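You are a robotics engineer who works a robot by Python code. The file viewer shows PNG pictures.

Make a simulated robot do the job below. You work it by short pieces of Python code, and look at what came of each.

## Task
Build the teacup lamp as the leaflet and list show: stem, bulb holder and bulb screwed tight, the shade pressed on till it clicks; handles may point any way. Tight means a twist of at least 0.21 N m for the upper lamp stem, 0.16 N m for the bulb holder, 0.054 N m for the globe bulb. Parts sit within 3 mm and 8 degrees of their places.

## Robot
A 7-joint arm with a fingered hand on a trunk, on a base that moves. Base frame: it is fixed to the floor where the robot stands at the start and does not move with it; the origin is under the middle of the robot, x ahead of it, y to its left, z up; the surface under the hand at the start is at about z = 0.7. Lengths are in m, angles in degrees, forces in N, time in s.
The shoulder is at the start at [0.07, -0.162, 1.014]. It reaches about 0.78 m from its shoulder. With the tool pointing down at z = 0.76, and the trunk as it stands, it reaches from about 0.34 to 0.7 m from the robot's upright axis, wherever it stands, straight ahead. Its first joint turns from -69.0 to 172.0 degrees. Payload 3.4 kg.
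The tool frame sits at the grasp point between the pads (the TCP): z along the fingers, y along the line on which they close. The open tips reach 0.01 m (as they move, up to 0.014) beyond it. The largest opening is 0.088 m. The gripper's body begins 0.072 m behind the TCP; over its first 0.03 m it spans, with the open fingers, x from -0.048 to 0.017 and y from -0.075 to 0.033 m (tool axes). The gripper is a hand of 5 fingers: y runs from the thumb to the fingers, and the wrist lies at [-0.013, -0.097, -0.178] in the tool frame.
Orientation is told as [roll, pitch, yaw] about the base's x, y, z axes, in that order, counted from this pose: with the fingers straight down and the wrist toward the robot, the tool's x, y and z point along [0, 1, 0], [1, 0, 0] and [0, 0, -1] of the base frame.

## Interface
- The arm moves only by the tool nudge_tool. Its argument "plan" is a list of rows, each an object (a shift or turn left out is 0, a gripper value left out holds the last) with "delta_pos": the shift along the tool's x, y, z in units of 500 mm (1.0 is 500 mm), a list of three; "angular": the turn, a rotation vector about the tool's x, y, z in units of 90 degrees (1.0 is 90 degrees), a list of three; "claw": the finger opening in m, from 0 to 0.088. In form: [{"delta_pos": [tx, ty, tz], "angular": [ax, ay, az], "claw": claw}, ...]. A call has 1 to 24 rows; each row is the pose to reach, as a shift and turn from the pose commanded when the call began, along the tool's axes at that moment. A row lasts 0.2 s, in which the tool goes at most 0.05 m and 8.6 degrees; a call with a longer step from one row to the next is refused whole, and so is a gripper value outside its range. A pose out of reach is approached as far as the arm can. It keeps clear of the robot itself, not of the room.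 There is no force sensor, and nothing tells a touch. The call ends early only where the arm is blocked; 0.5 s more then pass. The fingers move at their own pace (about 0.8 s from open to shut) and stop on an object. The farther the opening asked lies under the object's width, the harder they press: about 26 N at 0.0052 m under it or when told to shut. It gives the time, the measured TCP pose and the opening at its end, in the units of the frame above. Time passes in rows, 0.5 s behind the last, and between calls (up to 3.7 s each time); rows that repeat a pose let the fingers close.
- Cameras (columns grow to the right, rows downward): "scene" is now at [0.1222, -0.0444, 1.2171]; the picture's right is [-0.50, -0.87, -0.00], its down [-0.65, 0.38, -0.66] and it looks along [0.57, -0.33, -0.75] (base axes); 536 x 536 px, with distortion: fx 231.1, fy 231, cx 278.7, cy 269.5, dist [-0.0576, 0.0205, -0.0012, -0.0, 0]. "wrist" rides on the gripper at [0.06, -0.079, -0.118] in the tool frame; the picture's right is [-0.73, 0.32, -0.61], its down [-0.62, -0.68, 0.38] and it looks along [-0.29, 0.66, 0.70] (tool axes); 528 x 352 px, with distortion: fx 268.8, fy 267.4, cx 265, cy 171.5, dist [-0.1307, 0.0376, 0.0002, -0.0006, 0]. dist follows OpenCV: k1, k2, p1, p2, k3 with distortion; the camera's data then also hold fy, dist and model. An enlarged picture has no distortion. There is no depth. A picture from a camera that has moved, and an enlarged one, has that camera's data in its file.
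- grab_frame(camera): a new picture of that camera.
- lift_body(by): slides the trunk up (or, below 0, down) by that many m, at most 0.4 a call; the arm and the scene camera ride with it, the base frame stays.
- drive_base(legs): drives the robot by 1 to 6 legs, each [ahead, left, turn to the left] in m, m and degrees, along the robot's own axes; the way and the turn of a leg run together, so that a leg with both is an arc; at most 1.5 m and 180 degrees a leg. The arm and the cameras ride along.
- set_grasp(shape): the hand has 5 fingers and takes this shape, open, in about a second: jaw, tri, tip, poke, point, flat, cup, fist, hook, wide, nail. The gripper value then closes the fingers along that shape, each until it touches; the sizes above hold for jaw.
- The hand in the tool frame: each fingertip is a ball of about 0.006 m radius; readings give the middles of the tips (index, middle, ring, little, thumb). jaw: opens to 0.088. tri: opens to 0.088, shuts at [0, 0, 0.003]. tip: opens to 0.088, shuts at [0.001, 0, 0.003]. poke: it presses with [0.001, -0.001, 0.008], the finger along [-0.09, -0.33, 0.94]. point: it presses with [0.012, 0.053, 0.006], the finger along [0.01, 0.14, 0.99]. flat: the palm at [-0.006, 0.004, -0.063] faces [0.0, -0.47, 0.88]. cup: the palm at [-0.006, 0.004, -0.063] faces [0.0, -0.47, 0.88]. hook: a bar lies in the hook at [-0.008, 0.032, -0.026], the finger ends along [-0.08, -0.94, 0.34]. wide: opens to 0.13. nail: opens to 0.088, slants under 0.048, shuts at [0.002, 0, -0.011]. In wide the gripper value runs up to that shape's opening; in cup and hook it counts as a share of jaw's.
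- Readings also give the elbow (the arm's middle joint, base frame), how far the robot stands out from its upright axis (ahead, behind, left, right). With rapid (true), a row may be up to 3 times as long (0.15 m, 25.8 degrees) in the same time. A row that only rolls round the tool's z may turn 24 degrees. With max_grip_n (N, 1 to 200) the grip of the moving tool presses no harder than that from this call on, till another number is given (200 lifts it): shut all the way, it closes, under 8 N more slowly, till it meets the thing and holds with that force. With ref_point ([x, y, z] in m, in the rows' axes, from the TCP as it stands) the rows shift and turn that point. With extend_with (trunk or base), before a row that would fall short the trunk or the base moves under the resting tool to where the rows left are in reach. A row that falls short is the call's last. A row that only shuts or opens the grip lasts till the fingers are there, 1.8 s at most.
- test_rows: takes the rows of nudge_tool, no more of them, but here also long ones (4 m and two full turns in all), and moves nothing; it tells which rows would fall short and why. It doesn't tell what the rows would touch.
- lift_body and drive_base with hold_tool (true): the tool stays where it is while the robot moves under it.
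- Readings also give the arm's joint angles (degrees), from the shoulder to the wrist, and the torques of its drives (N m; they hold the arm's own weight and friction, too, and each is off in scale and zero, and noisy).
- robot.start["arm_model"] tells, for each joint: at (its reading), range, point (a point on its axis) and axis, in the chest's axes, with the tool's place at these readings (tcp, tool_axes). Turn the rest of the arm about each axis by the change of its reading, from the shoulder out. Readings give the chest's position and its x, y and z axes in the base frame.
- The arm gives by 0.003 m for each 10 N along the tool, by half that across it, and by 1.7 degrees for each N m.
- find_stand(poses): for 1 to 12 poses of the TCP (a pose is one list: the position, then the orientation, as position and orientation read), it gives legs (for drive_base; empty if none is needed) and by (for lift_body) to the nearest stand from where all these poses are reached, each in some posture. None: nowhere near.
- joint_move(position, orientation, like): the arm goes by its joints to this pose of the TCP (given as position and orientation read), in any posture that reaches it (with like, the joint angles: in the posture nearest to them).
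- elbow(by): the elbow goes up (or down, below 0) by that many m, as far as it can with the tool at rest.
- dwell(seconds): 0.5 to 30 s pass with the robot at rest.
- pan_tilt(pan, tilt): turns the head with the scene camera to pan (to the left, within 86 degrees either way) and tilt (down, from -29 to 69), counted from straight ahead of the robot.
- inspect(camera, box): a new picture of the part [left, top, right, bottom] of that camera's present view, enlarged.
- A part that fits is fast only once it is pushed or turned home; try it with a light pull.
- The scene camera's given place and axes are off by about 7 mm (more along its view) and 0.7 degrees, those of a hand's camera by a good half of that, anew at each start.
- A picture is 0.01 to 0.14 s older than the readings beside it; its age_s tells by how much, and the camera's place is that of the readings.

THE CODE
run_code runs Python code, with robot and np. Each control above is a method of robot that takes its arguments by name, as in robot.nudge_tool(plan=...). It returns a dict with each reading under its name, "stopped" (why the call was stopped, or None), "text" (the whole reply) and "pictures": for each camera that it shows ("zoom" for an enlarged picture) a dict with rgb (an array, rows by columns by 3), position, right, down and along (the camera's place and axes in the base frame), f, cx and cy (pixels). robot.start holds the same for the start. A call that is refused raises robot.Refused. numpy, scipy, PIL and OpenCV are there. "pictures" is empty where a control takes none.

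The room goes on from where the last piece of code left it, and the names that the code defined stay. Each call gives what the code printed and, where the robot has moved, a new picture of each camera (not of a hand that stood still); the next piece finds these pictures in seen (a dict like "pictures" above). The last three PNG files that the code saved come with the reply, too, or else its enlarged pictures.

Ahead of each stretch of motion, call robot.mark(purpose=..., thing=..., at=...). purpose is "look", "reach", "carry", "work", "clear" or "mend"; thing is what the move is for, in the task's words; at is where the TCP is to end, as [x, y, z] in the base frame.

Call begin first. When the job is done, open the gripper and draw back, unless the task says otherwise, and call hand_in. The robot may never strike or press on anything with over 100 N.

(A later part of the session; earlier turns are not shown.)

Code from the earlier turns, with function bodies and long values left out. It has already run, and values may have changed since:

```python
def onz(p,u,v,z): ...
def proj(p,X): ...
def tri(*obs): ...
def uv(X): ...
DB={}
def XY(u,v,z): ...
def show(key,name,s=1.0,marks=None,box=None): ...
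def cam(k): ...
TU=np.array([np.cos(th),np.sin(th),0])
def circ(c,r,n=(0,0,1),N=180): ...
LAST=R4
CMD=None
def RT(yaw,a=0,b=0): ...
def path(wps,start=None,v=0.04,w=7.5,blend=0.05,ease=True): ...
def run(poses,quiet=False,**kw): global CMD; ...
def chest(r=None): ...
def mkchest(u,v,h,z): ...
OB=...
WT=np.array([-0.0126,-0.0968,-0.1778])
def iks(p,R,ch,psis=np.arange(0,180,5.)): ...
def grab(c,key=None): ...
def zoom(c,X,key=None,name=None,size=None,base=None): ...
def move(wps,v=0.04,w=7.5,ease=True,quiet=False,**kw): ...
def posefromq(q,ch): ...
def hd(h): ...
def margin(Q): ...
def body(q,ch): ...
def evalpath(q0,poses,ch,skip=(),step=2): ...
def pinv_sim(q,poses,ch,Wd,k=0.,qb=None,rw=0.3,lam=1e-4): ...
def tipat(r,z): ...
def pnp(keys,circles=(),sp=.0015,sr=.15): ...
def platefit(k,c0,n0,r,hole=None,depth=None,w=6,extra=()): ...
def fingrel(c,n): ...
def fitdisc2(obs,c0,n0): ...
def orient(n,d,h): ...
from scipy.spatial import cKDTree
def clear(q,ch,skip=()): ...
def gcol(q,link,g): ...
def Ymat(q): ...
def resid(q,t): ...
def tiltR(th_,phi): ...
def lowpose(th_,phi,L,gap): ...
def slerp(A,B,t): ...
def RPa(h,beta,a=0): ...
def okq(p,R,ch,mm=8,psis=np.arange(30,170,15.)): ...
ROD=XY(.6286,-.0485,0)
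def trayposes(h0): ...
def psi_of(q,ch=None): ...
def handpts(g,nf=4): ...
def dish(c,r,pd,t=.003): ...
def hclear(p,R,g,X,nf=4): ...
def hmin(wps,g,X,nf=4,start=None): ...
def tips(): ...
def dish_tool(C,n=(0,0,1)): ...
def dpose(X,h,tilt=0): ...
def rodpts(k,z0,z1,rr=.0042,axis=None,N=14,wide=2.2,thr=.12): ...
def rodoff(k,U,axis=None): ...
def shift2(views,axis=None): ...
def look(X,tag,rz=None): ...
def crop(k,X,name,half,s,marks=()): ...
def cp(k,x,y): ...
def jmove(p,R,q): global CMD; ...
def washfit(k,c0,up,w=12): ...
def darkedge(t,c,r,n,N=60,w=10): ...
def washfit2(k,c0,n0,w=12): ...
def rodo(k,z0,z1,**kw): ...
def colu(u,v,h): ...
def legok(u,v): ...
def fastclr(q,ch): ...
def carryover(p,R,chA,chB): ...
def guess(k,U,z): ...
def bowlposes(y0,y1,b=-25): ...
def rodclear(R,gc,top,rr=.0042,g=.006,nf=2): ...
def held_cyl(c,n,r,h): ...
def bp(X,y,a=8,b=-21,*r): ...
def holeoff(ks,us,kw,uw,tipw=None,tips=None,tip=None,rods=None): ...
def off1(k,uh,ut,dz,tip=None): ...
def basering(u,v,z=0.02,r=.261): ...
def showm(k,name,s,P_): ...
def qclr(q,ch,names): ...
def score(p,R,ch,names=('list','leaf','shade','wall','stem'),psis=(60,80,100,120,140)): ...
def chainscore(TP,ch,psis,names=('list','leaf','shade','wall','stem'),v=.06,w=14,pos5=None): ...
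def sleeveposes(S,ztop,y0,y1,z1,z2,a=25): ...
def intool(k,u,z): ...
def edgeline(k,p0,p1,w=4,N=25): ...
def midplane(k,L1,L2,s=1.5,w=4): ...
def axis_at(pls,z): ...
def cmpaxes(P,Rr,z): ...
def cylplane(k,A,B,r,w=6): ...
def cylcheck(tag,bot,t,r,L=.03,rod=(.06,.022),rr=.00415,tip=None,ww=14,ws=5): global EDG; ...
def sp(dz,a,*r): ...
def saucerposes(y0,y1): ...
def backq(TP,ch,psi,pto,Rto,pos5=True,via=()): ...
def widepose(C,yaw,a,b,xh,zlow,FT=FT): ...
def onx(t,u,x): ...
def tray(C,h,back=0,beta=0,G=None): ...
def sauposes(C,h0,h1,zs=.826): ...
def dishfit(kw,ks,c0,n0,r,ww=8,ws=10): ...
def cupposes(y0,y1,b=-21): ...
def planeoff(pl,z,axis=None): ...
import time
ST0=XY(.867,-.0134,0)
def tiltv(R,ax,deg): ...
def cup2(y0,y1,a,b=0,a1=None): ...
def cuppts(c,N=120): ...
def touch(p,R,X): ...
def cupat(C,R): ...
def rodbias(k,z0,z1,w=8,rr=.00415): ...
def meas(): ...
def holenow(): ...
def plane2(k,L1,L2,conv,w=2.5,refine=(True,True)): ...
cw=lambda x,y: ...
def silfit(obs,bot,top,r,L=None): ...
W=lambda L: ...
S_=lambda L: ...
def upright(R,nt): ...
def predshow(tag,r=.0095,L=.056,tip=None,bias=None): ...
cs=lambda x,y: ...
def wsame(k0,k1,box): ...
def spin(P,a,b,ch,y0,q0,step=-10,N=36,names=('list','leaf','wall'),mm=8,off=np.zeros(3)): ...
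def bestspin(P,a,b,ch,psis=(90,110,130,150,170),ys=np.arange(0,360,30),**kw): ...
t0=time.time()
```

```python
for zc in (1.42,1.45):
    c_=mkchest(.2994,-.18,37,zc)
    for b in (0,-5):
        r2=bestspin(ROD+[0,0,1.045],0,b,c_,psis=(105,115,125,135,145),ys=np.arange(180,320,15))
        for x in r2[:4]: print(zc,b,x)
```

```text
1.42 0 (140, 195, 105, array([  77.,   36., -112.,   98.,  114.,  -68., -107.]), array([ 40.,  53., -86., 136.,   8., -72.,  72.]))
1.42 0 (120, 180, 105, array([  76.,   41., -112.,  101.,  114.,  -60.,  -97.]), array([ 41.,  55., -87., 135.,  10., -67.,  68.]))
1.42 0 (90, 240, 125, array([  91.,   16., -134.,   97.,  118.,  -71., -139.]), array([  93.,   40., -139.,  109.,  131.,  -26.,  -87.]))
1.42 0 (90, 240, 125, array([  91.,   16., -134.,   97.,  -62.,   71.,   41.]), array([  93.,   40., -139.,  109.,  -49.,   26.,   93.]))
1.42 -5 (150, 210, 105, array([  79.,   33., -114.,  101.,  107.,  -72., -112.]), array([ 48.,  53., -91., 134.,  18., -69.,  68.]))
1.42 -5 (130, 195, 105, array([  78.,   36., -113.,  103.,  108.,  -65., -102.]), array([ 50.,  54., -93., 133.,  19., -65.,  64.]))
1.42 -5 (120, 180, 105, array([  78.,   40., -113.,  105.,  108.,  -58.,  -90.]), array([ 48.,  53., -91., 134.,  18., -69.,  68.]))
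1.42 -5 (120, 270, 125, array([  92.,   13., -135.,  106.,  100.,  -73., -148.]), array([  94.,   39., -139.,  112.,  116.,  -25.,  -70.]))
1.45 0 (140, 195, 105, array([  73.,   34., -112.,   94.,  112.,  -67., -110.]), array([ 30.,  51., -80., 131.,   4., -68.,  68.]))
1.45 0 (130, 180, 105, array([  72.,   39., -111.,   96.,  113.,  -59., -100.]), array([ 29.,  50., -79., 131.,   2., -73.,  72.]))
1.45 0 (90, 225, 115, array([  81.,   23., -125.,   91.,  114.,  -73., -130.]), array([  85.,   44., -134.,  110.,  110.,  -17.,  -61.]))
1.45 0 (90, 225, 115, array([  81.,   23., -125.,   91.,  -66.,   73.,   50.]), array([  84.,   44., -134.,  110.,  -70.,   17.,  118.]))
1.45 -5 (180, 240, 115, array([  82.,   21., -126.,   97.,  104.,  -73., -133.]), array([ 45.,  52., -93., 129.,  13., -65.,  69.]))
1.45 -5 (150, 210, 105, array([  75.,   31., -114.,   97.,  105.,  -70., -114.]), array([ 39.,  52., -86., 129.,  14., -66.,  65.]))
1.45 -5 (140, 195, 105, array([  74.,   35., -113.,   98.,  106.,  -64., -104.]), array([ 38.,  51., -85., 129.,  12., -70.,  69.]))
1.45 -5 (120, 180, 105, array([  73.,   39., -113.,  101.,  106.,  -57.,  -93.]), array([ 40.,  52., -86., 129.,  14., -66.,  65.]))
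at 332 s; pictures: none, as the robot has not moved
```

```python
q_now=np.array(LAST['joint angles']);ch=chest();chH=mkchest(.2994,-.18,37,1.45);dz=1.45-ch[0][2]
for y0 in (70,85,100):
    Rk=RT(y0);gk=ST0+[0,0,.860]
    wp=[(CMD[0]+[0,0,.05],CMD[1]),(XY(.78,-.03,.935),slerp(CMD[1],Rk,.7)),(gk+[0,0,.05],Rk),(gk,Rk),(gk+[0,0,.025],Rk)]
    Q,mg,w,e=evalpath(q_now,path(wp),ch,skip=('stem','lamp','pcup'));print(y0,mg,w,Q[-1].round(),psi_of(Q[-1]))
    st=(gk+[0,0,.025+dz],Rk)
    for y1 in (180,195):
        Q2,mg,w,e=evalpath(Q[-1],path([(ROD+[0,0,1.06],RT(y1)),(ROD+[0,0,1.045],RT(y1))],start=st),chH,skip=('stem',));S_q=spin(ROD+[0,0,1.045],0,0,chH,y1,Q2[-1],step=-5,N=70)
        print('    ',y1,mg,w,Q2[-1].round(),psi_of(Q2[-1],chH),'stroke',5*(len(S_q)-1),S_q[-1].round())
```

```text
70 21 (0.024, 'psau', 'held') [ 66.  51. -94.  83.  75. -29.   4.] 100.0
     180 12 (0.066, 'wall', 'palm2') [ 61.  41. -95.  96. 104. -69. -96.] 92.5 stroke 125 [ 19.  49. -67. 130.   5. -69.  59.]
     195 4 (0.066, 'wall', 'palm2') [  62.   36.  -96.   94.  103.  -77. -106.] 92.5 stroke 0 [  62.   36.  -96.   94.  103.  -77. -106.]
85 22 (0.024, 'psau', 'held') [ 66.  49. -92.  75. 101. -33. -34.] 97.5
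     180 12 (0.063, 'wall', 'fore') [ 61.  41. -96.  96. 104. -68. -96.] 92.5 stroke 125 [ 20.  49. -67. 130.   5. -69.  60.]
     195 4 (0.062, 'wall', 'fore') [  63.   36.  -97.   94.  103.  -77. -107.] 92.5 stroke 0 [  63.   36.  -97.   94.  103.  -77. -107.]
100 22 (0.024, 'psau', 'held') [ 65.  46. -89.  66. 115. -44. -61.] 95.0
     180 13 (0.039, 'wall', 'fore') [ 63.  41. -97.  96. 105. -67. -97.] 95.0 stroke 125 [ 21.  50. -68. 130.   5. -69.  61.]
     195 5 (0.038, 'wall', 'fore') [  64.   36.  -98.   94.  104.  -76. -107.] 92.5 stroke 0 [  64.   36.  -98.   94.  104.  -76. -107.]
at 332 s; pictures: none, as the robot has not moved
```

```python
def strokeposes(P,y0,y1,b0,b1,z0,z1,a=0,step=8.,ramp=60,off=np.zeros(3)):
    n=int(np.ceil(abs(y1-y0)/step));o=[]
    for i in range(1,n+1):
        s=i/n;y=y0+(y1-y0)*s;b=b0+(b1-b0)*min(1,abs(y-y0)/ramp);R=RT(y,a,b);o.append((P*[1,1,0]+[0,0,z0+(z1-z0)*s]-R@off,R,None))
    return o
for psi in (110,115,120,125):
    for y1 in (200,215,230):
        for ps_,q,m in iks(ROD+[0,0,1.05],RT(y1),chH,(psi,)):
            if q[4]>0 and q[1]<90 and q[0]>0 and m>7:
                Q=pinv_sim(q,strokeposes(ROD,y1,100,0,-12,1.05,1.048),chH,None)
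                F=spin(ROD+[0,0,1.048],0,-12,chH,100,Q[-1],step=-5,N=70);ye=100-5*(len(F)-1)
                B=spin(ROD+[0,0,1.048],0,-12,chH,ye,F[-1],step=5,N=80)
                print(psi,y1,q.round(),'m',round(margin(Q)),'min|q6|',np.abs(Q[:,5]).min().round(),np.abs(B[:,5]).min().round(),'end',ye,F[-1].round(),'back to',ye+5*(len(B)-1),B[-1].round())
```

```text
110 200 [  78.   32. -118.   94.  116.  -66. -114.] m 19 min|q6| 31.0 30.0 end 50 [ 53.  48. -98. 128.  23. -73.  79.] back to 300 [  90.   14. -138.  114.   77.  -70. -159.]
110 215 [  78.   27. -119.   92.  113.  -73. -123.] m 13 min|q6| 33.0 33.0 end 55 [ 53.  49. -98. 128.  24. -70.  74.] back to 305 [  90.   14. -138.  115.   74.  -71. -162.]
115 200 [  81.   30. -124.   94.  120.  -63. -116.] m 5 min|q6| 20.0 23.0 end 50 [  57.   47. -103.  128.   23.  -72.   83.] back to 130 [  89.   38. -138.  115.   69.  -23.  -10.]
115 215 [  81.   26. -124.   92.  117.  -69. -124.] m 10 min|q6| 24.0 23.0 end 50 [  56.   47. -102.  128.   23.  -72.   82.] back to 285 [  91.   13. -139.  111.   86.  -66. -152.]
120 200 [  84.   28. -129.   94.  124.  -59. -119.] m -28 min|q6| 3.0 32.0 end 100 [ 104.    4. -175.  121.  147.   32.  -35.] back to 100 [ 104.    4. -175.  121.  147.   32.  -35.]
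120 215 [  84.   24. -129.   92.  121.  -66. -126.] m -30 min|q6| 7.0 34.0 end 100 [ 104.    2. -177.  121.  144.   34.  -31.] back to 100 [ 104.    2. -177.  121.  144.   34.  -31.]
120 230 [  84.   20. -130.   92.  116.  -71. -134.] m 0 min|q6| 15.0 24.0 end 50 [  58.   47. -105.  128.   23.  -71.   83.] back to 125 [  88.   39. -137.  116.   62.  -24.    0.]
125 200 [  87.   26. -134.   94.  129.  -56. -121.] m -23 min|q6| 2.0 28.0 end 100 [ 103.   10. -170.  121.  155.   28.  -49.] back to 100 [ 103.   10. -170.  121.  155.   28.  -49.]
125 215 [  87.   21. -134.   92.  125.  -62. -129.] m -25 min|q6| 2.0 30.0 end 100 [ 104.    8. -172.  121.  152.   30.  -44.] back to 100 [ 104.    8. -172.  121.  152.   30.  -44.]
125 230 [  87.   18. -134.   92.  120.  -67. -136.] m -27 min|q6| 3.0 31.0 end 100 [ 104.    6. -174.  121.  149.   31.  -39.] back to 100 [ 104.    6. -174.  121.  149.   31.  -39.]
at 332 s; pictures: none, as the robot has not moved
```

```python
HELD=None
robot.mark(purpose='clear',thing='short brass sleeve',at=[float(x) for x in CMD[0]+[0,0,.05]])
run([(CMD[0],CMD[1],.026)],max_grip_n=200,quiet=True)
Rk=RT(85);gk=ST0+[0,0,.860]
robot.mark(purpose='reach',thing='upper lamp stem',at=[float(x) for x in gk])
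move([(CMD[0]+[0,0,.05],CMD[1],.026,.025),(XY(.78,-.03,.935),slerp(CMD[1],Rk,.7)),(gk+[0,0,.06],Rk),(gk+[0,0,.04],Rk)])
look(ST0+[0,0,.87],'st1');zoom('scene',ROD+[0,0,.88],'st1_sr',base=DB['st1_s'],size=90);zoom('wrist',ST0+[0,0,.80],'st1_wz',base=DB['st1_w'],size=170)
mk=np.vstack([circ(ST0+[0,0,.877],.004,N=8),circ(ST0+[0,0,.71],.0148,N=12),circ(ST0+[0,0,.728],.0148,N=12)])
show('st1_wz','a.png',2,marks=proj(cam('st1_wz'),mk));crop('st1_sz',ST0+[0,0,.82],'b.png',166,3,marks=proj(cam('st1_sz'),mk));crop('st1_sr',ROD+[0,0,.88],'c.png',100,5,marks=proj(cam('st1_sr'),circ(ROD+[0,0,.885],.0095,N=12)))
```

```text
t 336.6 stop None pos [ 0.8145 -0.2994  0.9002] uv [ 0.8677 -0.0134  0.9002] ori [0.0, 0.1, 65.6] grip 0.0245 tri
  q [68.6, 50.0, -93.0, 77.4, 99.6, -34.4, -31.2] tq [11.53, 3.06, 4.13, 0.75, 0.15, 0.48, 0.02] elbow uv [ 0.7491 -0.3192  1.181 ] base [0.2226, -0.2691, 17.7] chest z 1.2625
  meas-cmd mm [ 0.7 -0.2  0.2] deg [-0.09  0.04 -0.1 ]
st1_sz crop (3, 116, 156)
st1_sr crop (5, 172, 164)
at 337 s; pictures: scene, wrist, a.png, b.png, c.png
```

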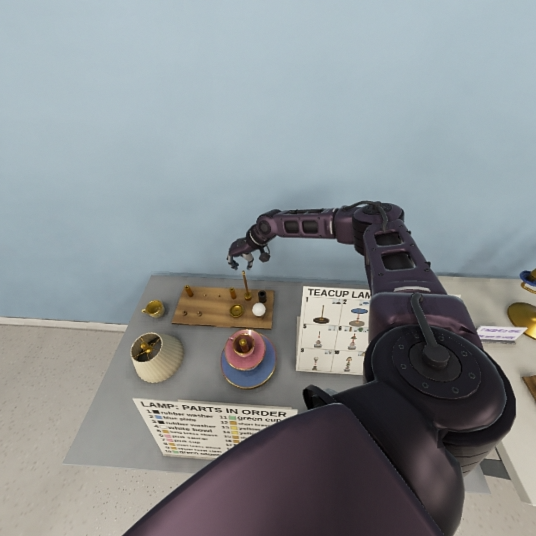

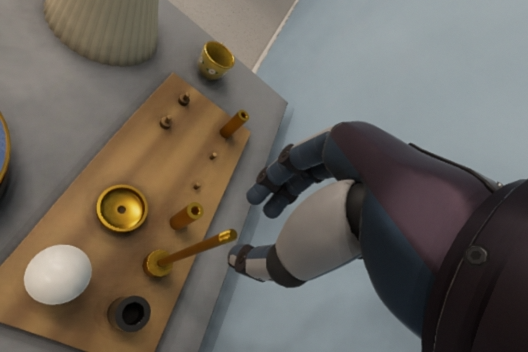

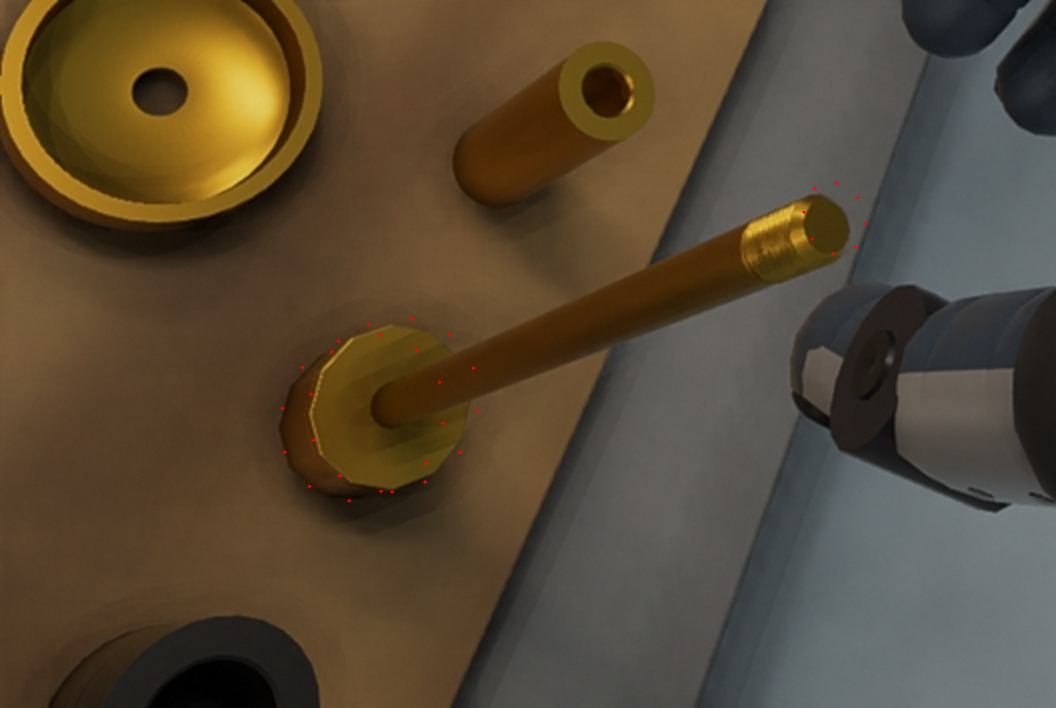

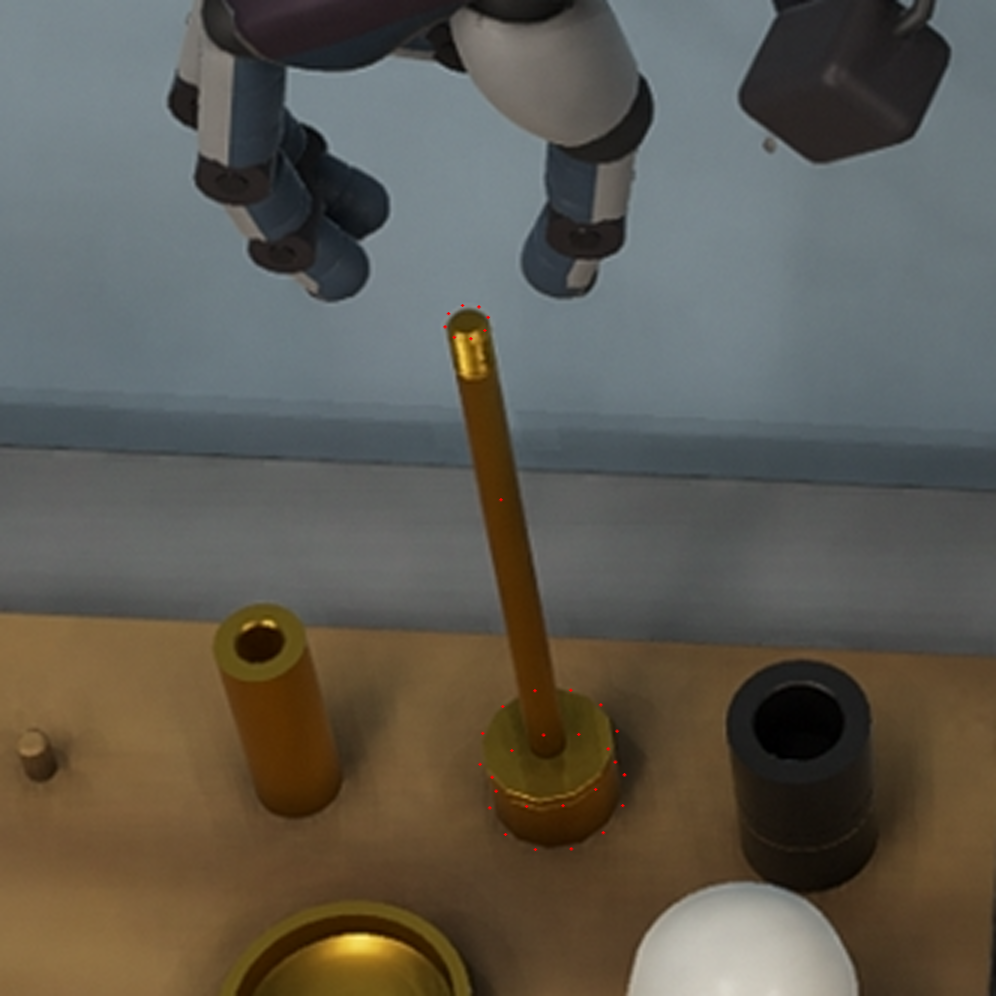

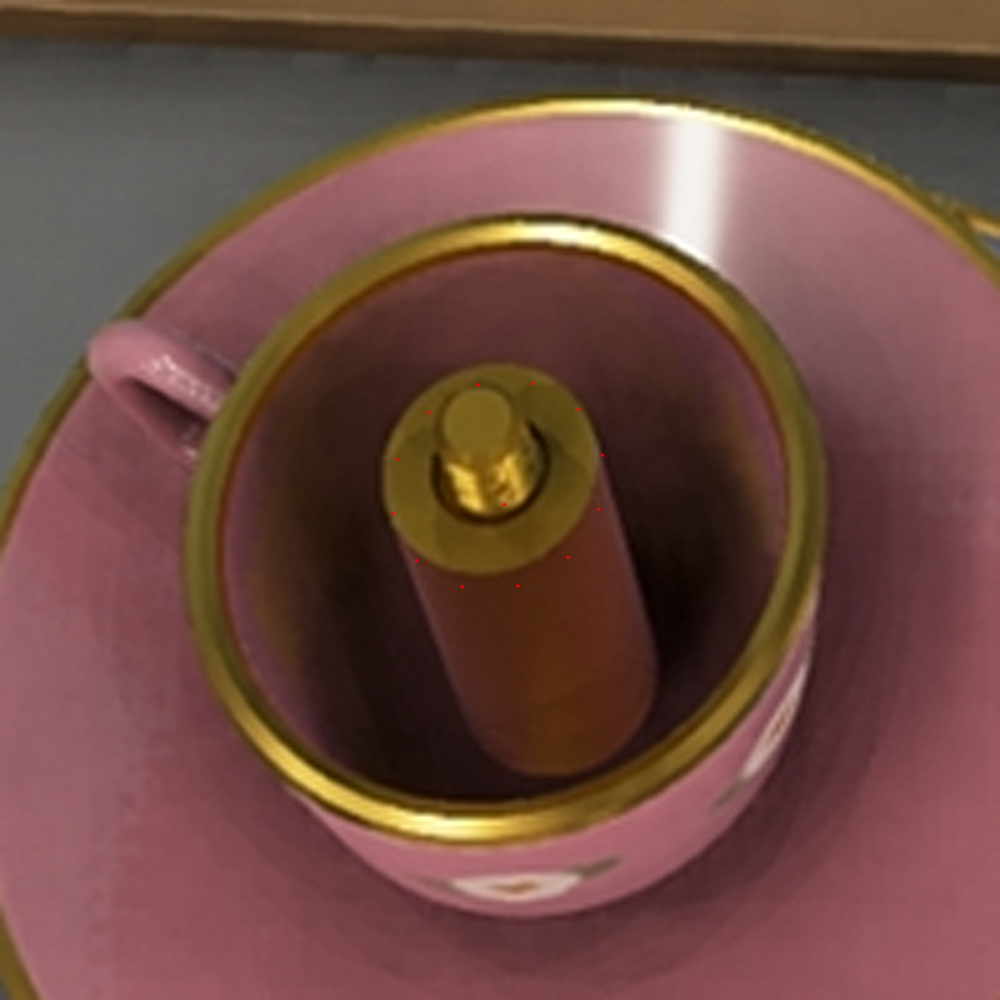

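```python
cs=lambda x,y:cp('st1_sz',x,y)
for n,a,b in (('top',(827,228),(468,322)),('cpl top',(390,406),(548,744))):
    X,e=tri((cam('st1_wz'),*cw(*a)),(cam('st1_sz'),*cs(*b)));print(n,uv(X).round(4),e)
    if n=='top': STT=X
    else: STC=X
print('sleeve',uv(tri((cam('st1_wz'),*cw(607,91)),(cam('st1_sz'),*cs(261,642)))[0]))
V=[(392,323),(348,338),(316,372),(308,414),(321,453),(352,481),(391,490),(430,480),(459,450),(468,412)]
print([round(float(np.linalg.norm(onz(cam('st1_wz'),*cw(*p),STC[2])-onz(cam('st1_wz'),*cw(390,406),STC[2]))),4) for p in V])
print('holder top',uv(onz(cam('st1_sz'),*cs(799,721),.757)),np.linalg.norm(onz(cam('st1_sz'),*cs(728,725),.757)-onz(cam('st1_sz'),*cs(871,718),.757))/2)
```

```text
top [ 0.8677 -0.0137  0.8753] [0.0005, 0.0005]
cpl top [ 0.8658 -0.0144  0.7308] [0.0007, 0.0007]
sleeve [0.8664 0.0418 0.7646]
[0.0143, 0.0142, 0.0143, 0.0137, 0.0133, 0.0133, 0.014, 0.0148, 0.0149, 0.014]
holder top [ 0.8586 -0.0692  0.757 ] 0.014654183339889097
at 337 s; pictures: none, as the robot has not moved
```

```python
gk=XY(.8668,-.0137,.860)+.0008*hd(85)
move([(gk,Rk,.026)],v=.02)
run([(CMD[0],Rk,0.0)]*2,max_grip_n=8);print(LAST['fingertips'])
grab('wrist','st2_w');zoom('wrist',ST0+[0,0,.81],'st2_wz',base=DB['st2_w'],size=170);show('st2_wz','a.png',2)
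zoom('scene',ST0+[0,0,.82],'st2_sz',size=90);crop('st2_sz',ST0+[0,0,.82],'b.png',166,3,marks=proj(cam('st2_sz'),mk))
```

```text
t 338.0 stop None pos [ 0.8161 -0.2992  0.8594] uv [ 0.8691 -0.0127  0.8594] ori [0.0, 0.1, 65.6] grip 0.0245 tri
  q [62.8, 46.4, -90.7, 70.5, 102.3, -32.0, -38.0] tq [11.75, 3.61, 3.73, 0.95, 0.13, 0.46, 0.04] elbow uv [ 0.7378 -0.304   1.1556] base [0.2226, -0.2691, 17.7] chest z 1.2625
  meas-cmd mm [ 2.2 -0.5 -0.6] deg [-0.09  0.04 -0.1 ]
t 339.6 stop None pos [ 0.816  -0.2993  0.8593] uv [ 0.8691 -0.0128  0.8593] ori [0.0, 0.1, 65.6] grip 0.0 tri
  q [62.8, 46.4, -90.7, 70.5, 102.3, -32.0, -37.9] tq [11.18, 2.85, 4.67, 0.56, 0.31, 0.43, -0.05] elbow uv [ 0.7378 -0.304   1.1556] base [0.2226, -0.2691, 17.7] chest z 1.2629
  meas-cmd mm [ 2.1 -0.6 -0.7] deg [-0.09  0.04 -0.1 ]
[[0.0086, 0.0075, 0.0048], [-0.0073, 0.002, 0.0021], [-0.0209, -0.0051, -0.0491], [-0.0303, -0.0067, -0.0536], [-0.0014, -0.0046, 0.0022]]
st2_sz crop (3, 104, 102)
at 340 s; pictures: scene, wrist, a.png, b.png
```

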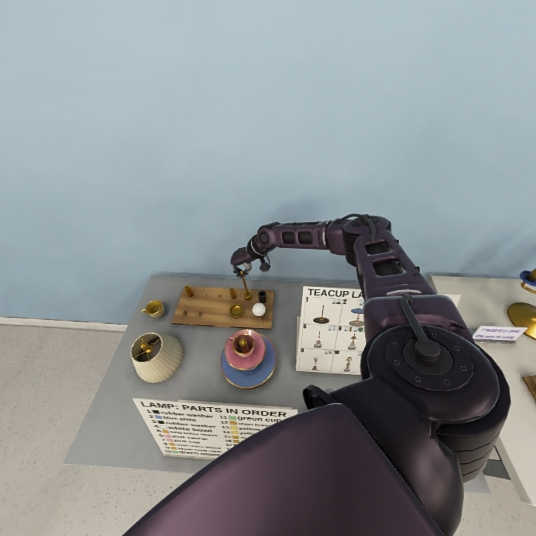

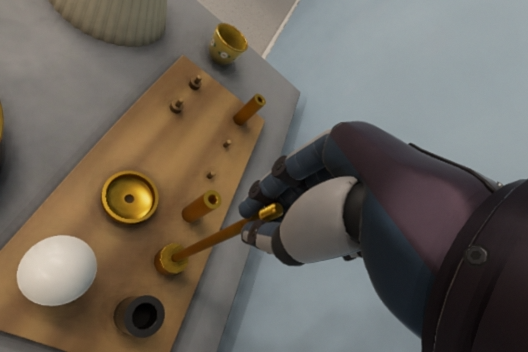

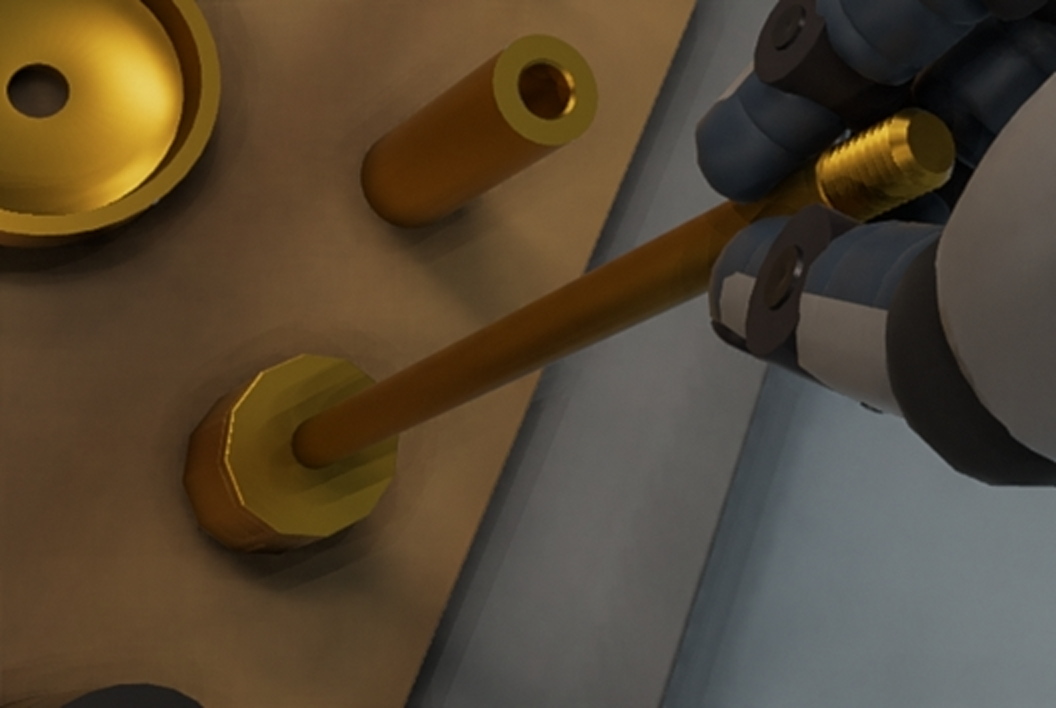

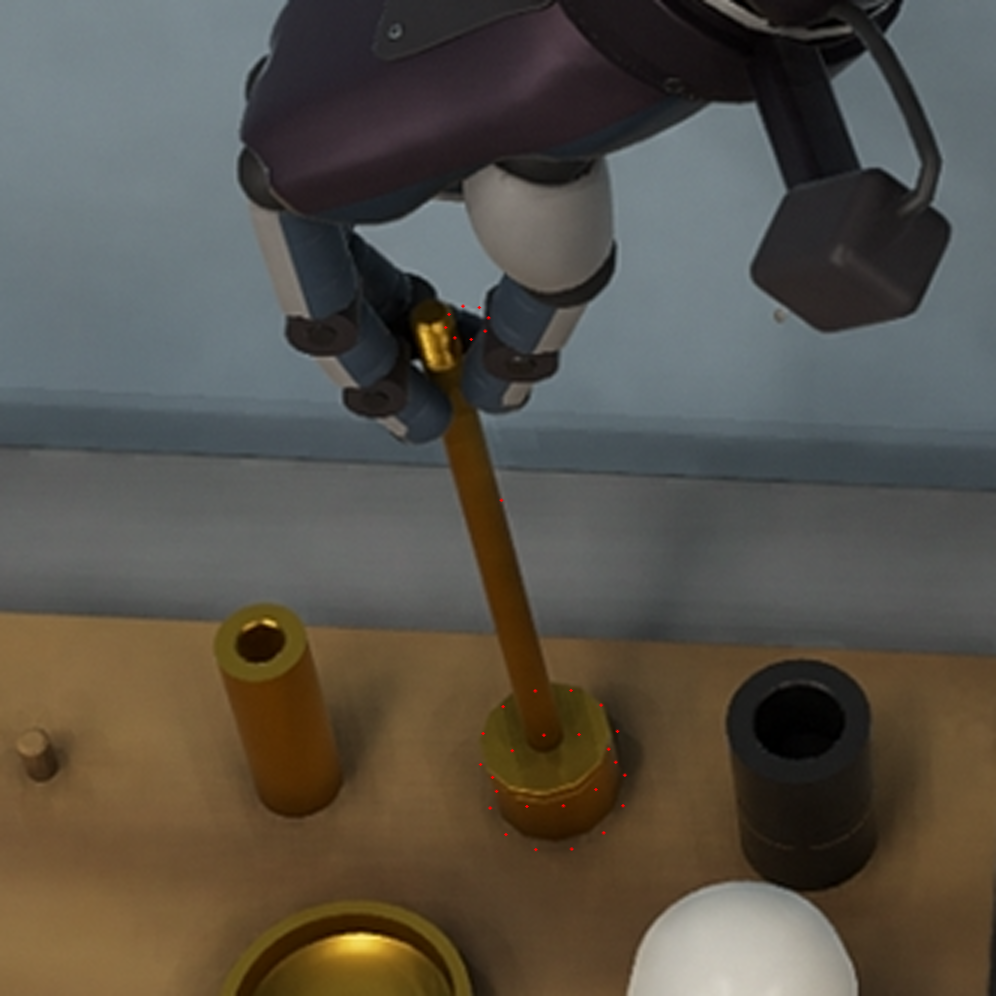

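```python
def fullhand(g):
    H=[handpts(g,2)]
    def chain(pts,rs):
        return np.array([np.r_[np.array(a)*(1-t)+np.array(b)*t,r0*(1-t)+r1*t] for (a,b),(r0,r1) in zip(zip(pts,pts[1:]),zip(rs,rs[1:])) for t in np.linspace(0,1,5)])
    H+=[chain([(-.023,.027,-.067),(-.023,.022,-.032),(-.022,.003,-.034),(-.021,-.006,-.047)],[.01,.008,.007,.006]),chain([(-.038,.027,-.073),(-.037,.02,-.043),(-.033,.002,-.043),(-.031,-.007,-.053)],[.01,.008,.007,.006])]
    for x in (0,-.015,-.028): H.append(chain([(x,-.04,-.1),(x,.012,-.078)],[.02,.018]))
    H.append(chain([(.06,-.079,-.118),(.065,-.092,-.135)],[.022,.022]));H.append(chain([(-.013,-.05,-.115),tuple(WT)],[.04,.042]))
    return np.vstack(H)
def cylpts(c,r,z0,z1,N=16): return np.vstack([circ(c*[1,1,0]+[0,0,z],r,N=N) for z in np.arange(z0,z1+.001,.005)]+[circ(c*[1,1,0]+[0,0,z1],r/2,N=8)])
def sphpts(c,r):
    return np.vstack([circ(c+[0,0,r*np.sin(t)],max(r*np.cos(t),1e-4),N=20) for t in np.radians(np.arange(-75,91,15))])
HOL=XY(.8595,-.069,0);BULB=XY(.793,-.0645,.762);COL=XY(.806,.0208,0);S2=XY(.8665,.0421,0)
RK={'holder':cylpts(HOL,.015,.71,.757),'bulb':sphpts(BULB,.023),'sl':cylpts(S2,.0095,.71,.766),'col':cylpts(COL,.027,.71,.722,N=32)}
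def hclr(p,R,g,obs):
    H=fullhand(g);Pw=p+H[:,:3]@R.T;o={k:float((cKDTree(X).query(Pw)[0]-H[:,3]).min()) for k,X in obs.items()};o['wall']=float((.975-Pw@TU-H[:,3]).min());o['floor']=float((Pw[:,2]-H[:,3]).min()-.71);return o
res=[];gc=ST0+[0,0,.724]
for a,b in ((24,-8),(28,-8),(24,-16),(30,-16),(35,-8),(35,-20)):
    for y in range(-100,130,10):
        R=RT(y,a,b);o=hclr(gc,R,.044,RK);fl=o.pop('floor');k=min(o,key=o.get)
        if o[k]<.004: continue
        for zc in (1.263,1.21):
            c_=mkchest(.2994,-.18,37,zc);s=[(min(m,600*qclr(q,c_,('leaf','wall')),q[3]-12),int(psi),q.round()) for psi,q,m in iks(gc,R,c_,np.arange(60,150,10.)) if q[1]<90 and q[0]>0 and q[4]>-30]
            if s: s=max(s,key=lambda x:x[0]);res.append((round(min(s[0],1500*o[k]),1),a,b,y,zc,k,round(o[k],3),round(fl,4),s))
res.sort(key=lambda x:-x[0])
for r in res[:14]: print(r)
```

```text
(np.float64(10.6), 24, -16, 40, 1.21, 'holder', 0.008, -0.0067, (np.float64(10.59707768204848), 140, array([  69.,   28., -135.,   42.,   -6.,   24.,  150.])))
(np.float64(9.8), 24, -16, 50, 1.21, 'holder', 0.007, -0.0067, (np.float64(9.806597152033971), 140, array([  65.,   24., -133.,   28.,   -5.,   38.,  141.])))
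(np.float64(8.6), 24, -16, 20, 1.21, 'holder', 0.009, -0.0067, (np.float64(8.612283786494743), 140, array([  73.,   32., -138.,   58.,  133.,   -5.,   30.])))
(np.float64(7.5), 24, -16, 30, 1.21, 'holder', 0.01, -0.0067, (np.float64(7.482724535689044), 140, array([  71.,   31., -137.,   51.,  -11.,   13.,  165.])))
(np.float64(6.9), 24, -16, 30, 1.263, 'holder', 0.01, -0.0067, (np.float64(6.891022672936995), 140, array([  56.,   20., -131.,   20.,   -1.,   27.,  153.])))
(np.float64(5.5), 24, -8, 40, 1.21, 'holder', 0.004, -0.0031, (np.float64(5.540627182094819), 140, array([  70.,   32., -136.,   51.,   19.,   14.,  122.])))
(np.float64(5.5), 24, -16, 20, 1.263, 'holder', 0.009, -0.0067, (np.float64(5.483933918294752), 130, array([  58.,   26., -123.,   36.,  150.,  -13.,    2.])))
(np.float64(4.8), 30, -16, 30, 1.21, 'holder', 0.006, -0.0074, (np.float64(4.8190026512941175), 140, array([  69.,   31., -135.,   48.,    8.,   18.,  148.])))
(np.float64(3.5), 30, -16, 20, 1.21, 'holder', 0.007, -0.0074, (np.float64(3.4720473420909155), 140, array([  71.,   33., -137.,   56.,   17.,    6.,  147.])))
(np.float64(3.5), 30, -16, 40, 1.21, 'holder', 0.005, -0.0074, (np.float64(3.533864198482976), 140, array([  65.,   28., -133.,   35.,    4.,   31.,  144.])))
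(np.float64(2.6), 24, -8, 30, 1.21, 'holder', 0.007, -0.0031, (np.float64(2.5889522899189887), 140, array([  72.,   33., -138.,   59.,   64.,    4.,   86.])))
(np.float64(1.9), 35, -20, 20, 1.21, 'holder', 0.006, -0.0095, (np.float64(1.9194731382622967), 140, array([  68.,   33., -135.,   50.,   15.,   15.,  153.])))
(np.float64(0.5), 35, -20, 30, 1.21, 'holder', 0.005, -0.0095, (np.float64(0.4773817110118969), 140, array([  65.,   30., -133.,   38.,    7.,   28.,  152.])))
(np.float64(0.2), 24, -8, 20, 1.21, 'holder', 0.005, -0.0031, (np.float64(0.2036660617288817), 140, array([  73.,   33., -139.,   65.,  -13.,   -9.,  172.])))
at 340 s; pictures: none, as the robot has not moved
```

```python
gcS=np.array([0,0,-.005]);q_now=np.array(LAST['joint angles']);ch=chest();dz=1.45-ch[0][2]
for a in (-38,):
  for y0 in (85,100):
    Rk2=RT(y0,a,0);gk2=XY(.8668,-.0137,.856)-Rk2@gcS
    Q,mg,w,e=evalpath(q_now,path([(gk2,Rk2),(gk2+[0,0,.025],Rk2)]),ch,skip=('stem',));print(a,y0,mg,w,Q[-1].round(),psi_of(Q[-1]),np.abs(Q[:,5]).min().round())
for zc in (1.38,1.42,1.45):
    c_=mkchest(.2994,-.18,37,zc)
    for a,z in ((-38,1.045),(38,.985)):
        r2=bestspin(ROD+[0,0,z],a,0,c_,psis=(80,90,100,110,120),ys=np.arange(100,300,10),off=gcS)
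        for x in r2[:3]: print(zc,a,x)
```

```text
-38 85 41 (0.041, 'leaf', 'fore') [ 49.  50. -81.  97.  10. -40.  19.] 90.0 23.0
-38 100 50 (0.031, 'leaf', 'fore') [ 49.  53. -80.  93.  26. -24.  -5.] 92.5 19.0
1.38 -38 (60, 220, 110, array([  81.,   45., -116.,   98.,  -46.,   69.,   15.]), array([  88.,   60., -135.,  125.,  -59.,    7.,   59.]))
1.38 -38 (60, 230, 120, array([  89.,   37., -128.,   94.,  -39.,   70.,    4.]), array([  90.,   58., -136.,  120.,  -36.,   17.,   33.]))
1.38 -38 (50, 190, 80, array([  36.,   57.,  -60.,  111.,  109.,  -67., -131.]), array([ 15.,  64., -53., 133.,  50., -34., -56.]))
1.38 38 (140, 150, 120, array([  76.,   25., -125.,   72.,  -37.,   71.,  102.]), array([ 34.,  55., -99., 129., -26., -68., 146.]))
1.38 38 (130, 140, 110, array([  70.,   32., -114.,   75.,  136.,  -70.,  -69.]), array([  46.,   53., -113.,  129.,  154.,   72.,  -26.]))
1.38 38 (130, 140, 110, array([  70.,   32., -114.,   75.,  -44.,   70.,  111.]), array([  45.,   53., -113.,  129.,  -26.,  -72.,  154.]))
1.42 -38 (130, 230, 120, array([  82.,   35., -127.,   88.,  -41.,   69.,    1.]), array([  59.,   48., -123.,  135.,  -21.,  -71.,   46.]))
1.42 -38 (120, 220, 120, array([  82.,   39., -127.,   92.,  -39.,   62.,    5.]), array([  59.,   48., -122.,  135.,  -21.,  -71.,   46.]))
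1.42 -38 (110, 210, 120, array([  82.,   43., -127.,   96.,  -37.,   55.,   10.]), array([  59.,   48., -122.,  135.,  -21.,  -71.,   45.]))
1.42 38 (150, 150, 120, array([  70.,   21., -124.,   62.,  -37.,   73.,   98.]), array([ 10.,  47., -75., 121., -31., -69., 141.]))
1.42 38 (140, 140, 120, array([  70.,   26., -124.,   66.,  -34.,   67.,  101.]), array([ 10.,  47., -75., 121., -31., -69., 141.]))
1.42 38 (130, 130, 120, array([  69.,   31., -123.,   70.,  -32.,   60.,  105.]), array([  9.,  47., -74., 121., -31., -68., 140.]))
1.45 -38 (130, 230, 120, array([  77.,   33., -126.,   83.,  -42.,   69.,   -2.]), array([  47.,   49., -113.,  129.,  -24.,  -66.,   42.]))
1.45 -38 (120, 220, 110, array([  70.,   41., -113.,   87.,  -49.,   67.,    9.]), array([  58.,   45., -126.,  129.,  -25.,  -70.,   51.]))
1.45 -38 (120, 220, 120, array([  77.,   37., -126.,   87.,  -40.,   62.,    3.]), array([  47.,   49., -112.,  129.,  -24.,  -66.,   41.]))
1.45 38 (140, 140, 110, array([  60.,   25., -112.,   57.,  136.,  -72.,  -78.]), array([  7.,  44., -73., 114., 146.,  64., -38.]))
1.45 38 (140, 140, 110, array([  60.,   25., -112.,   57.,  -44.,   72.,  102.]), array([  7.,  44., -72., 114., -35., -64., 142.]))
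1.45 38 (140, 140, 120, array([  65.,   23., -123.,   57.,  -34.,   69.,   98.]), array([ -5.,  40., -57., 114., -35., -57., 132.]))
at 340 s; pictures: none, as the robot has not moved
```

```python
def fullspin(P,a,b,ch,y0,q0,off=np.zeros(3),step=5,**kw):
    F=spin(P,a,b,ch,y0,q0,step=-step,N=70,off=off,**kw);B=spin(P,a,b,ch,y0,q0,step=step,N=70,off=off,**kw);Q=np.vstack([B[::-1],F[1:]])
    return y0+step*(len(B)-1),y0-step*(len(F)-1),Q
def scanspin(P,a,b,ch,ys,psis,off=np.zeros(3),top=3):
    o=[]
    for y0 in ys:
        for psi,q,m in iks(P-RT(y0,a,b)@off,RT(y0,a,b),ch,psis):
            if m>=8 and q[1]<95 and q[0]>0:
                ya,yb,Q=fullspin(P,a,b,ch,y0,q,off);o.append((ya-yb,ya,yb,int(psi),round(np.abs(np.diff(Q,axis=0)).max()/5,1) if len(Q)>1 else 0,round(np.abs(Q[:,5]).min()),Q[0].round(),Q[-1].round()))
    return sorted(o,key=lambda x:-x[0])[:top]
for zc in (1.33,1.39,1.45):
    for x in scanspin(ROD+[0,0,.898],24,-8,mkchest(.2994,-.18,37,zc),(100,),(70,85,100,115,130),top=5): print(zc,x)
```

```text
1.33 (170, 180, 10, 115, np.float64(4.5), 10, array([  71.,   22., -117.,   81.,  111.,  -72.,  -83.]), array([ 19.,  49., -73., 126.,  -4., -71., 118.]))
1.33 (150, 160, 10, 100, np.float64(2.2), 27, array([  62.,   31., -100.,   83.,  105.,  -73.,  -69.]), array([  9.,  46., -61., 126.,  -4., -70., 110.]))
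1.33 (135, 140, 5, 85, np.float64(1.7), 38, array([ 48.,  37., -80.,  87.,  96., -73., -53.]), array([ -5.,  37., -43., 126.,  -7., -73.,  98.]))
1.33 (135, 235, 100, 130, np.float64(0.9), 14, array([  82.,    3., -139.,   90.,  104.,  -71., -108.]), array([  82.,   40., -139.,  100.,  135.,  -14.,  -43.]))
1.33 (135, 235, 100, 130, np.float64(0.9), 14, array([  82.,    3., -139.,   90.,  -76.,   71.,   72.]), array([  82.,   40., -139.,  100.,  -45.,   14.,  137.]))
1.39 (190, 195, 5, 130, np.float64(0.9), 2, array([  72.,    7., -139.,   67.,  -55.,   63.,   77.]), array([  49.,   40., -119.,  113.,   -7.,  -71.,  156.]))
1.39 (175, 165, -10, 100, np.float64(2.5), 20, array([  56.,   24., -101.,   68.,  103.,  -72.,  -80.]), array([ -9.,  26., -41., 112., -20., -71., 109.]))
1.39 (145, 145, 0, 85, np.float64(1.9), 31, array([ 45.,  30., -82.,  72.,  95., -72., -66.]), array([-15.,  22., -31., 113., -15., -61.,  89.]))
1.39 (120, 195, 75, 130, np.float64(0.9), 2, array([  72.,    7., -139.,   68.,  125.,  -63., -103.]), array([  70.,   40., -136.,   97.,  156.,    7.,  -51.]))
1.39 (115, 125, 10, 70, np.float64(1.4), 41, array([ 32.,  33., -62.,  78.,  84., -71., -51.]), array([-19.,  17., -20., 113.,  -5., -55.,  66.]))
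1.45 (240, 240, 0, 115, np.float64(1.1), 0, array([  60.,   -1., -138.,   61.,  -87.,   71.,   59.]), array([  42.,   34., -117.,   98.,  -10.,  -67.,  163.]))
1.45 (200, 240, 40, 115, np.float64(1.1), 1, array([  60.,   -1., -138.,   61.,   93.,  -71., -121.]), array([  53.,   38., -129.,   93.,  155.,   34.,  -30.]))
1.45 (170, 160, -10, 130, np.float64(0.9), 0, array([  61.,    9., -139.,   48.,  -35.,   56.,   80.]), array([ 19.,  35., -85.,  98., -15., -70., 147.]))
1.45 (165, 170, 5, 100, np.float64(4.9), 5, array([  50.,   13., -104.,   46.,  104.,  -72.,  -95.]), array([-14.,  19., -29.,  98., -15., -46.,  85.]))
1.45 (145, 155, 10, 85, np.float64(2.3), 23, array([ 43.,  18., -86.,  50.,  95., -73., -85.]), array([-16.,  16., -23.,  98.,  -8., -43.,  70.]))
at 340 s; pictures: none, as the robot has not moved
```

```python
gcS=np.array([0,0,-.005]);SP=XY(.8668,-.0137,0);zc=1.37;chH=mkchest(.2994,-.18,37,zc);dz=zc-ch[0][2]
def shaftpose(C,y,a,b=0): R=RT(y,a,b);return C-R@gcS,R
for zg in (.80,.82):
  for y0 in (20,0,-20):
    wp=[shaftpose(SP+[0,0,.858],(85+y0)/2,30),shaftpose(SP+[0,0,zg],y0,38)]
    ps_=path(wp);Q,mg,w,e=evalpath(q_now,ps_,ch,skip=('stem','bulb','sl'));o=hclr(*wp[-1],.026,RK)
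    print(zg,y0,mg,w,Q[-1].round(),psi_of(Q[-1]),'min q6',np.abs(Q[:,5]).min().round(),min(o.items(),key=lambda x:x[1]))
    zr=.9074+zg-.71
    Q2,mg,w,e=evalpath(Q[-1],path([shaftpose(ROD+[0,0,zr+.01],125,38),shaftpose(ROD+[0,0,zr-.01],125,38)],start=(wp[-1][0]+[0,0,dz+.02],wp[-1][1])),chH,skip=('stem',))
    ya,yb,Qs=fullspin(ROD+[0,0,zr-.01],38,0,chH,125,Q2[-1],gcS);print('     ',mg,w,Q2[-1].round(),psi_of(Q2[-1],chH),'min q6',np.abs(Q2[:,5]).min().round(),'stroke',ya,yb,np.abs(Qs[:,5]).min().round(),Qs[-1].round())
```

```text
0.8 20 32 (-0.016, 'leaf', 'fore') [  53.   45. -101.   68.  132.    8.    2.] 112.5 min q6 0.0 ('sl', 0.04051610438103353)
      9 (0.066, 'wall', 'palm2') [ 51.  42. -82.  84. 117. -72. -49.] 87.5 min q6 2.0 stroke 125 0 14.0 [-22.  27. -28. 132. -21. -59.  95.]
0.8 0 3 (-0.002, 'leaf', 'fore') [  72.   35. -139.   78.  161.   39.   15.] 137.5 min q6 6.0 ('holder', 0.04513937199886044)
      -21 (0.064, 'leaf', 'fore') [  94.   15. -167.   84.   25.   52.   73.] 140.0 min q6 14.0 stroke 125 125 52.0 [  94.   15. -167.   84.   25.   52.   73.]
0.8 -20 32 (-0.018, 'leaf', 'fore') [ 16.  28. -37.  81. -14. -49. 119.] 47.5 min q6 9.0 ('sl', 0.041584897715550316)
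      -9 (0.064, 'leaf', 'wrist') [  91.   23. -155.   84.    7.   49.   86.] 140.0 min q6 4.0 stroke 125 125 49.0 [  91.   23. -155.   84.    7.   49.   86.]
0.82 20 29 (-0.001, 'leaf', 'fore') [  62.   47. -113.   73.  135.   12.    6.] 120.0 min q6 3.0 ('wall', 0.048268041734826135)
      10 (0.067, 'wall', 'palm2') [ 54.  44. -83.  88. 118. -71. -47.] 87.5 min q6 4.0 stroke 125 15 15.0 [-12.  46. -37. 135.  -9. -55.  99.]
0.82 0 1 (0.006, 'leaf', 'fore') [  76.   36. -143.   83.  163.   40.   15.] 140.0 min q6 6.0 ('sl', 0.06024380151297042)
      -21 (0.081, 'leaf', 'wrist') [  97.   15. -168.   88.   24.   52.   74.] 137.5 min q6 12.0 stroke 125 125 52.0 [  97.   15. -168.   88.   24.   52.   74.]
0.82 -20 28 (-0.011, 'leaf', 'fore') [ 18.  31. -39.  86. -11. -53. 120.] 52.5 min q6 9.0 ('sl', 0.055742684177522005)
      -14 (0.08, 'leaf', 'wrist') [  96.   20. -161.   88.   14.   50.   81.] 137.5 min q6 3.0 stroke 125 125 50.0 [  96.   20. -161.   88.   14.   50.   81.]
at 340 s; pictures: none, as the robot has not moved
```

```python
for st in ((.2994,-.18,37),(.24,-.18,37)):
  for zc in (1.39,1.45):
    for a in (-35,):
        for x in scanspin(ROD+[0,0,1.045],a,0,mkchest(*st,zc),(150,),(70,85,100,115),off=gcS,top=4): print(st,zc,a,x)
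```

```text
(0.2994, -0.18, 37) 1.39 -35 (80, 210, 130, 100, np.float64(3.0), 23, array([  61.,   50.,  -90.,  101.,  119.,  -72., -148.]), array([ 28.,  64., -71., 135.,  26., -34., -24.]))
(0.2994, -0.18, 37) 1.39 -35 (80, 210, 130, 100, np.float64(3.0), 23, array([ 61.,  50., -90., 101., -61.,  72.,  32.]), array([  28.,   64.,  -71.,  135., -154.,   34.,  156.]))
(0.2994, -0.18, 37) 1.39 -35 (65, 195, 130, 85, np.float64(2.1), 35, array([  38.,   52.,  -61.,  107.,  107.,  -73., -132.]), array([  8.,  58., -46., 135.,  37., -41., -42.]))
(0.2994, -0.18, 37) 1.39 -35 (65, 195, 130, 85, np.float64(2.1), 35, array([ 38.,  52., -61., 107., -73.,  73.,  48.]), array([   8.,   58.,  -46.,  135., -143.,   41.,  138.]))
(0.2994, -0.18, 37) 1.45 -35 (125, 210, 85, 100, np.float64(3.2), 19, array([  53.,   45.,  -88.,   91.,  115.,  -71., -154.]), array([-13.,  29., -38., 129., -17., -61.,  -7.]))
(0.2994, -0.18, 37) 1.45 -35 (100, 195, 95, 85, np.float64(2.1), 30, array([  34.,   48.,  -64.,   98.,  104.,  -70., -140.]), array([-19.,  25., -27., 130.,  -3., -54., -29.]))
(0.2994, -0.18, 37) 1.45 -35 (85, 185, 100, 70, np.float64(1.5), 42, array([  20.,   46.,  -45.,  102.,   95.,  -72., -132.]), array([-22.,  19., -18., 130.,   9., -53., -48.]))
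(0.2994, -0.18, 37) 1.45 -35 (80, 210, 130, 100, np.float64(3.2), 19, array([ 53.,  45., -88.,  91., -65.,  71.,  26.]), array([  13.,   57.,  -61.,  124., -152.,   29.,  143.]))
(0.24, -0.18, 37) 1.39 -35 (110, 195, 85, 100, np.float64(3.5), 20, array([  57.,   54.,  -83.,   94.,  121.,  -70., -146.]), array([ 14.,  49., -55., 135.,  -3., -71.,  12.]))
(0.24, -0.18, 37) 1.39 -35 (100, 185, 85, 85, np.float64(2.3), 33, array([  37.,   53.,  -56.,   99.,  109.,  -73., -133.]), array([ -2.,  36., -33., 135.,  -1., -71., -10.]))
(0.24, -0.18, 37) 1.39 -35 (90, 170, 80, 70, np.float64(1.6), 47, array([  20.,   51.,  -35.,  106.,   98.,  -70., -118.]), array([-10.,  18., -20., 135.,  -4., -73., -26.]))
(0.24, -0.18, 37) 1.39 -35 (75, 185, 110, 85, np.float64(2.3), 33, array([ 37.,  53., -56.,  99., -71.,  73.,  47.]), array([   4.,   53.,  -37.,  132., -156.,   49.,  155.]))
(0.24, -0.18, 37) 1.45 -35 (130, 195, 65, 100, np.float64(4.0), 15, array([  50.,   48.,  -80.,   84.,  118.,  -70., -153.]), array([ -6.,  22., -34., 122., -23., -72.,   3.]))
(0.24, -0.18, 37) 1.45 -35 (125, 210, 85, 115, np.float64(1.7), 4, array([  66.,   42., -105.,   76.,  -49.,   72.,   11.]), array([  68.,   43., -130.,  124.,  -14.,  -72.,   65.]))
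(0.24, -0.18, 37) 1.45 -35 (110, 185, 75, 85, np.float64(2.4), 28, array([  34.,   49.,  -58.,   89.,  107.,  -70., -142.]), array([-13.,  17., -22., 124., -13., -62., -19.]))
(0.24, -0.18, 37) 1.45 -35 (95, 200, 105, 115, np.float64(1.7), 4, array([  65.,   46., -105.,   81.,  132.,  -64., -163.]), array([  74.,   49., -136.,  122.,  156.,   50., -120.]))
at 340 s; pictures: none, as the robot has not moved
```

```python
gk2,Rk2=shaftpose(SP+[0,0,.856],88,-35)
robot.mark(purpose='mend',thing='upper lamp stem',at=[float(x) for x in gk2])
run([(CMD[0],CMD[1],.024)],max_grip_n=200,quiet=True)
move([(gk2,Rk2,.024)],w=6)
look(SP+[0,0,.86],'st3');zoom('wrist',SP+[0,0,.84],'st3_wz',base=DB['st3_w'],size=170)
pm,Rm=meas();mk=np.array([pm+Rm@gcS,STT])
show('st3_wz','a.png',2,marks=proj(cam('st3_wz'),mk));crop('st3_sz',SP+[0,0,.82],'b.png',166,3,marks=proj(cam('st3_sz'),mk));print(LAST['fingertips'],uv(mk[0]))
```

```text
t 343.0 stop None pos [ 0.816  -0.2988  0.8542] uv [ 0.8689 -0.0123  0.8542] ori [-34.9, 0.0, 68.5] grip 0.0257 tri
  q [49.2, 49.0, -82.7, 91.1, 13.6, -33.0, 16.6] tq [9.34, 3.74, 4.64, 2.02, -0.28, 0.19, 0.04] elbow uv [ 0.718  -0.3375  1.1223] base [0.2226, -0.2691, 17.7] chest z 1.2636
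  meas-cmd mm [-0.2  1.7  2.3] deg [ 0.04  0.09 -0.2 ]
st3_sz crop (3, 117, 145)
[[0.0073, 0.0177, 0.0033], [-0.0083, 0.0184, 0.003], [-0.0206, -0.0056, -0.0471], [-0.0304, -0.0071, -0.052], [-0.0003, -0.0195, 0.0025]] [ 0.866  -0.0122  0.8583]
at 343 s; pictures: scene, wrist, a.png, b.png
```

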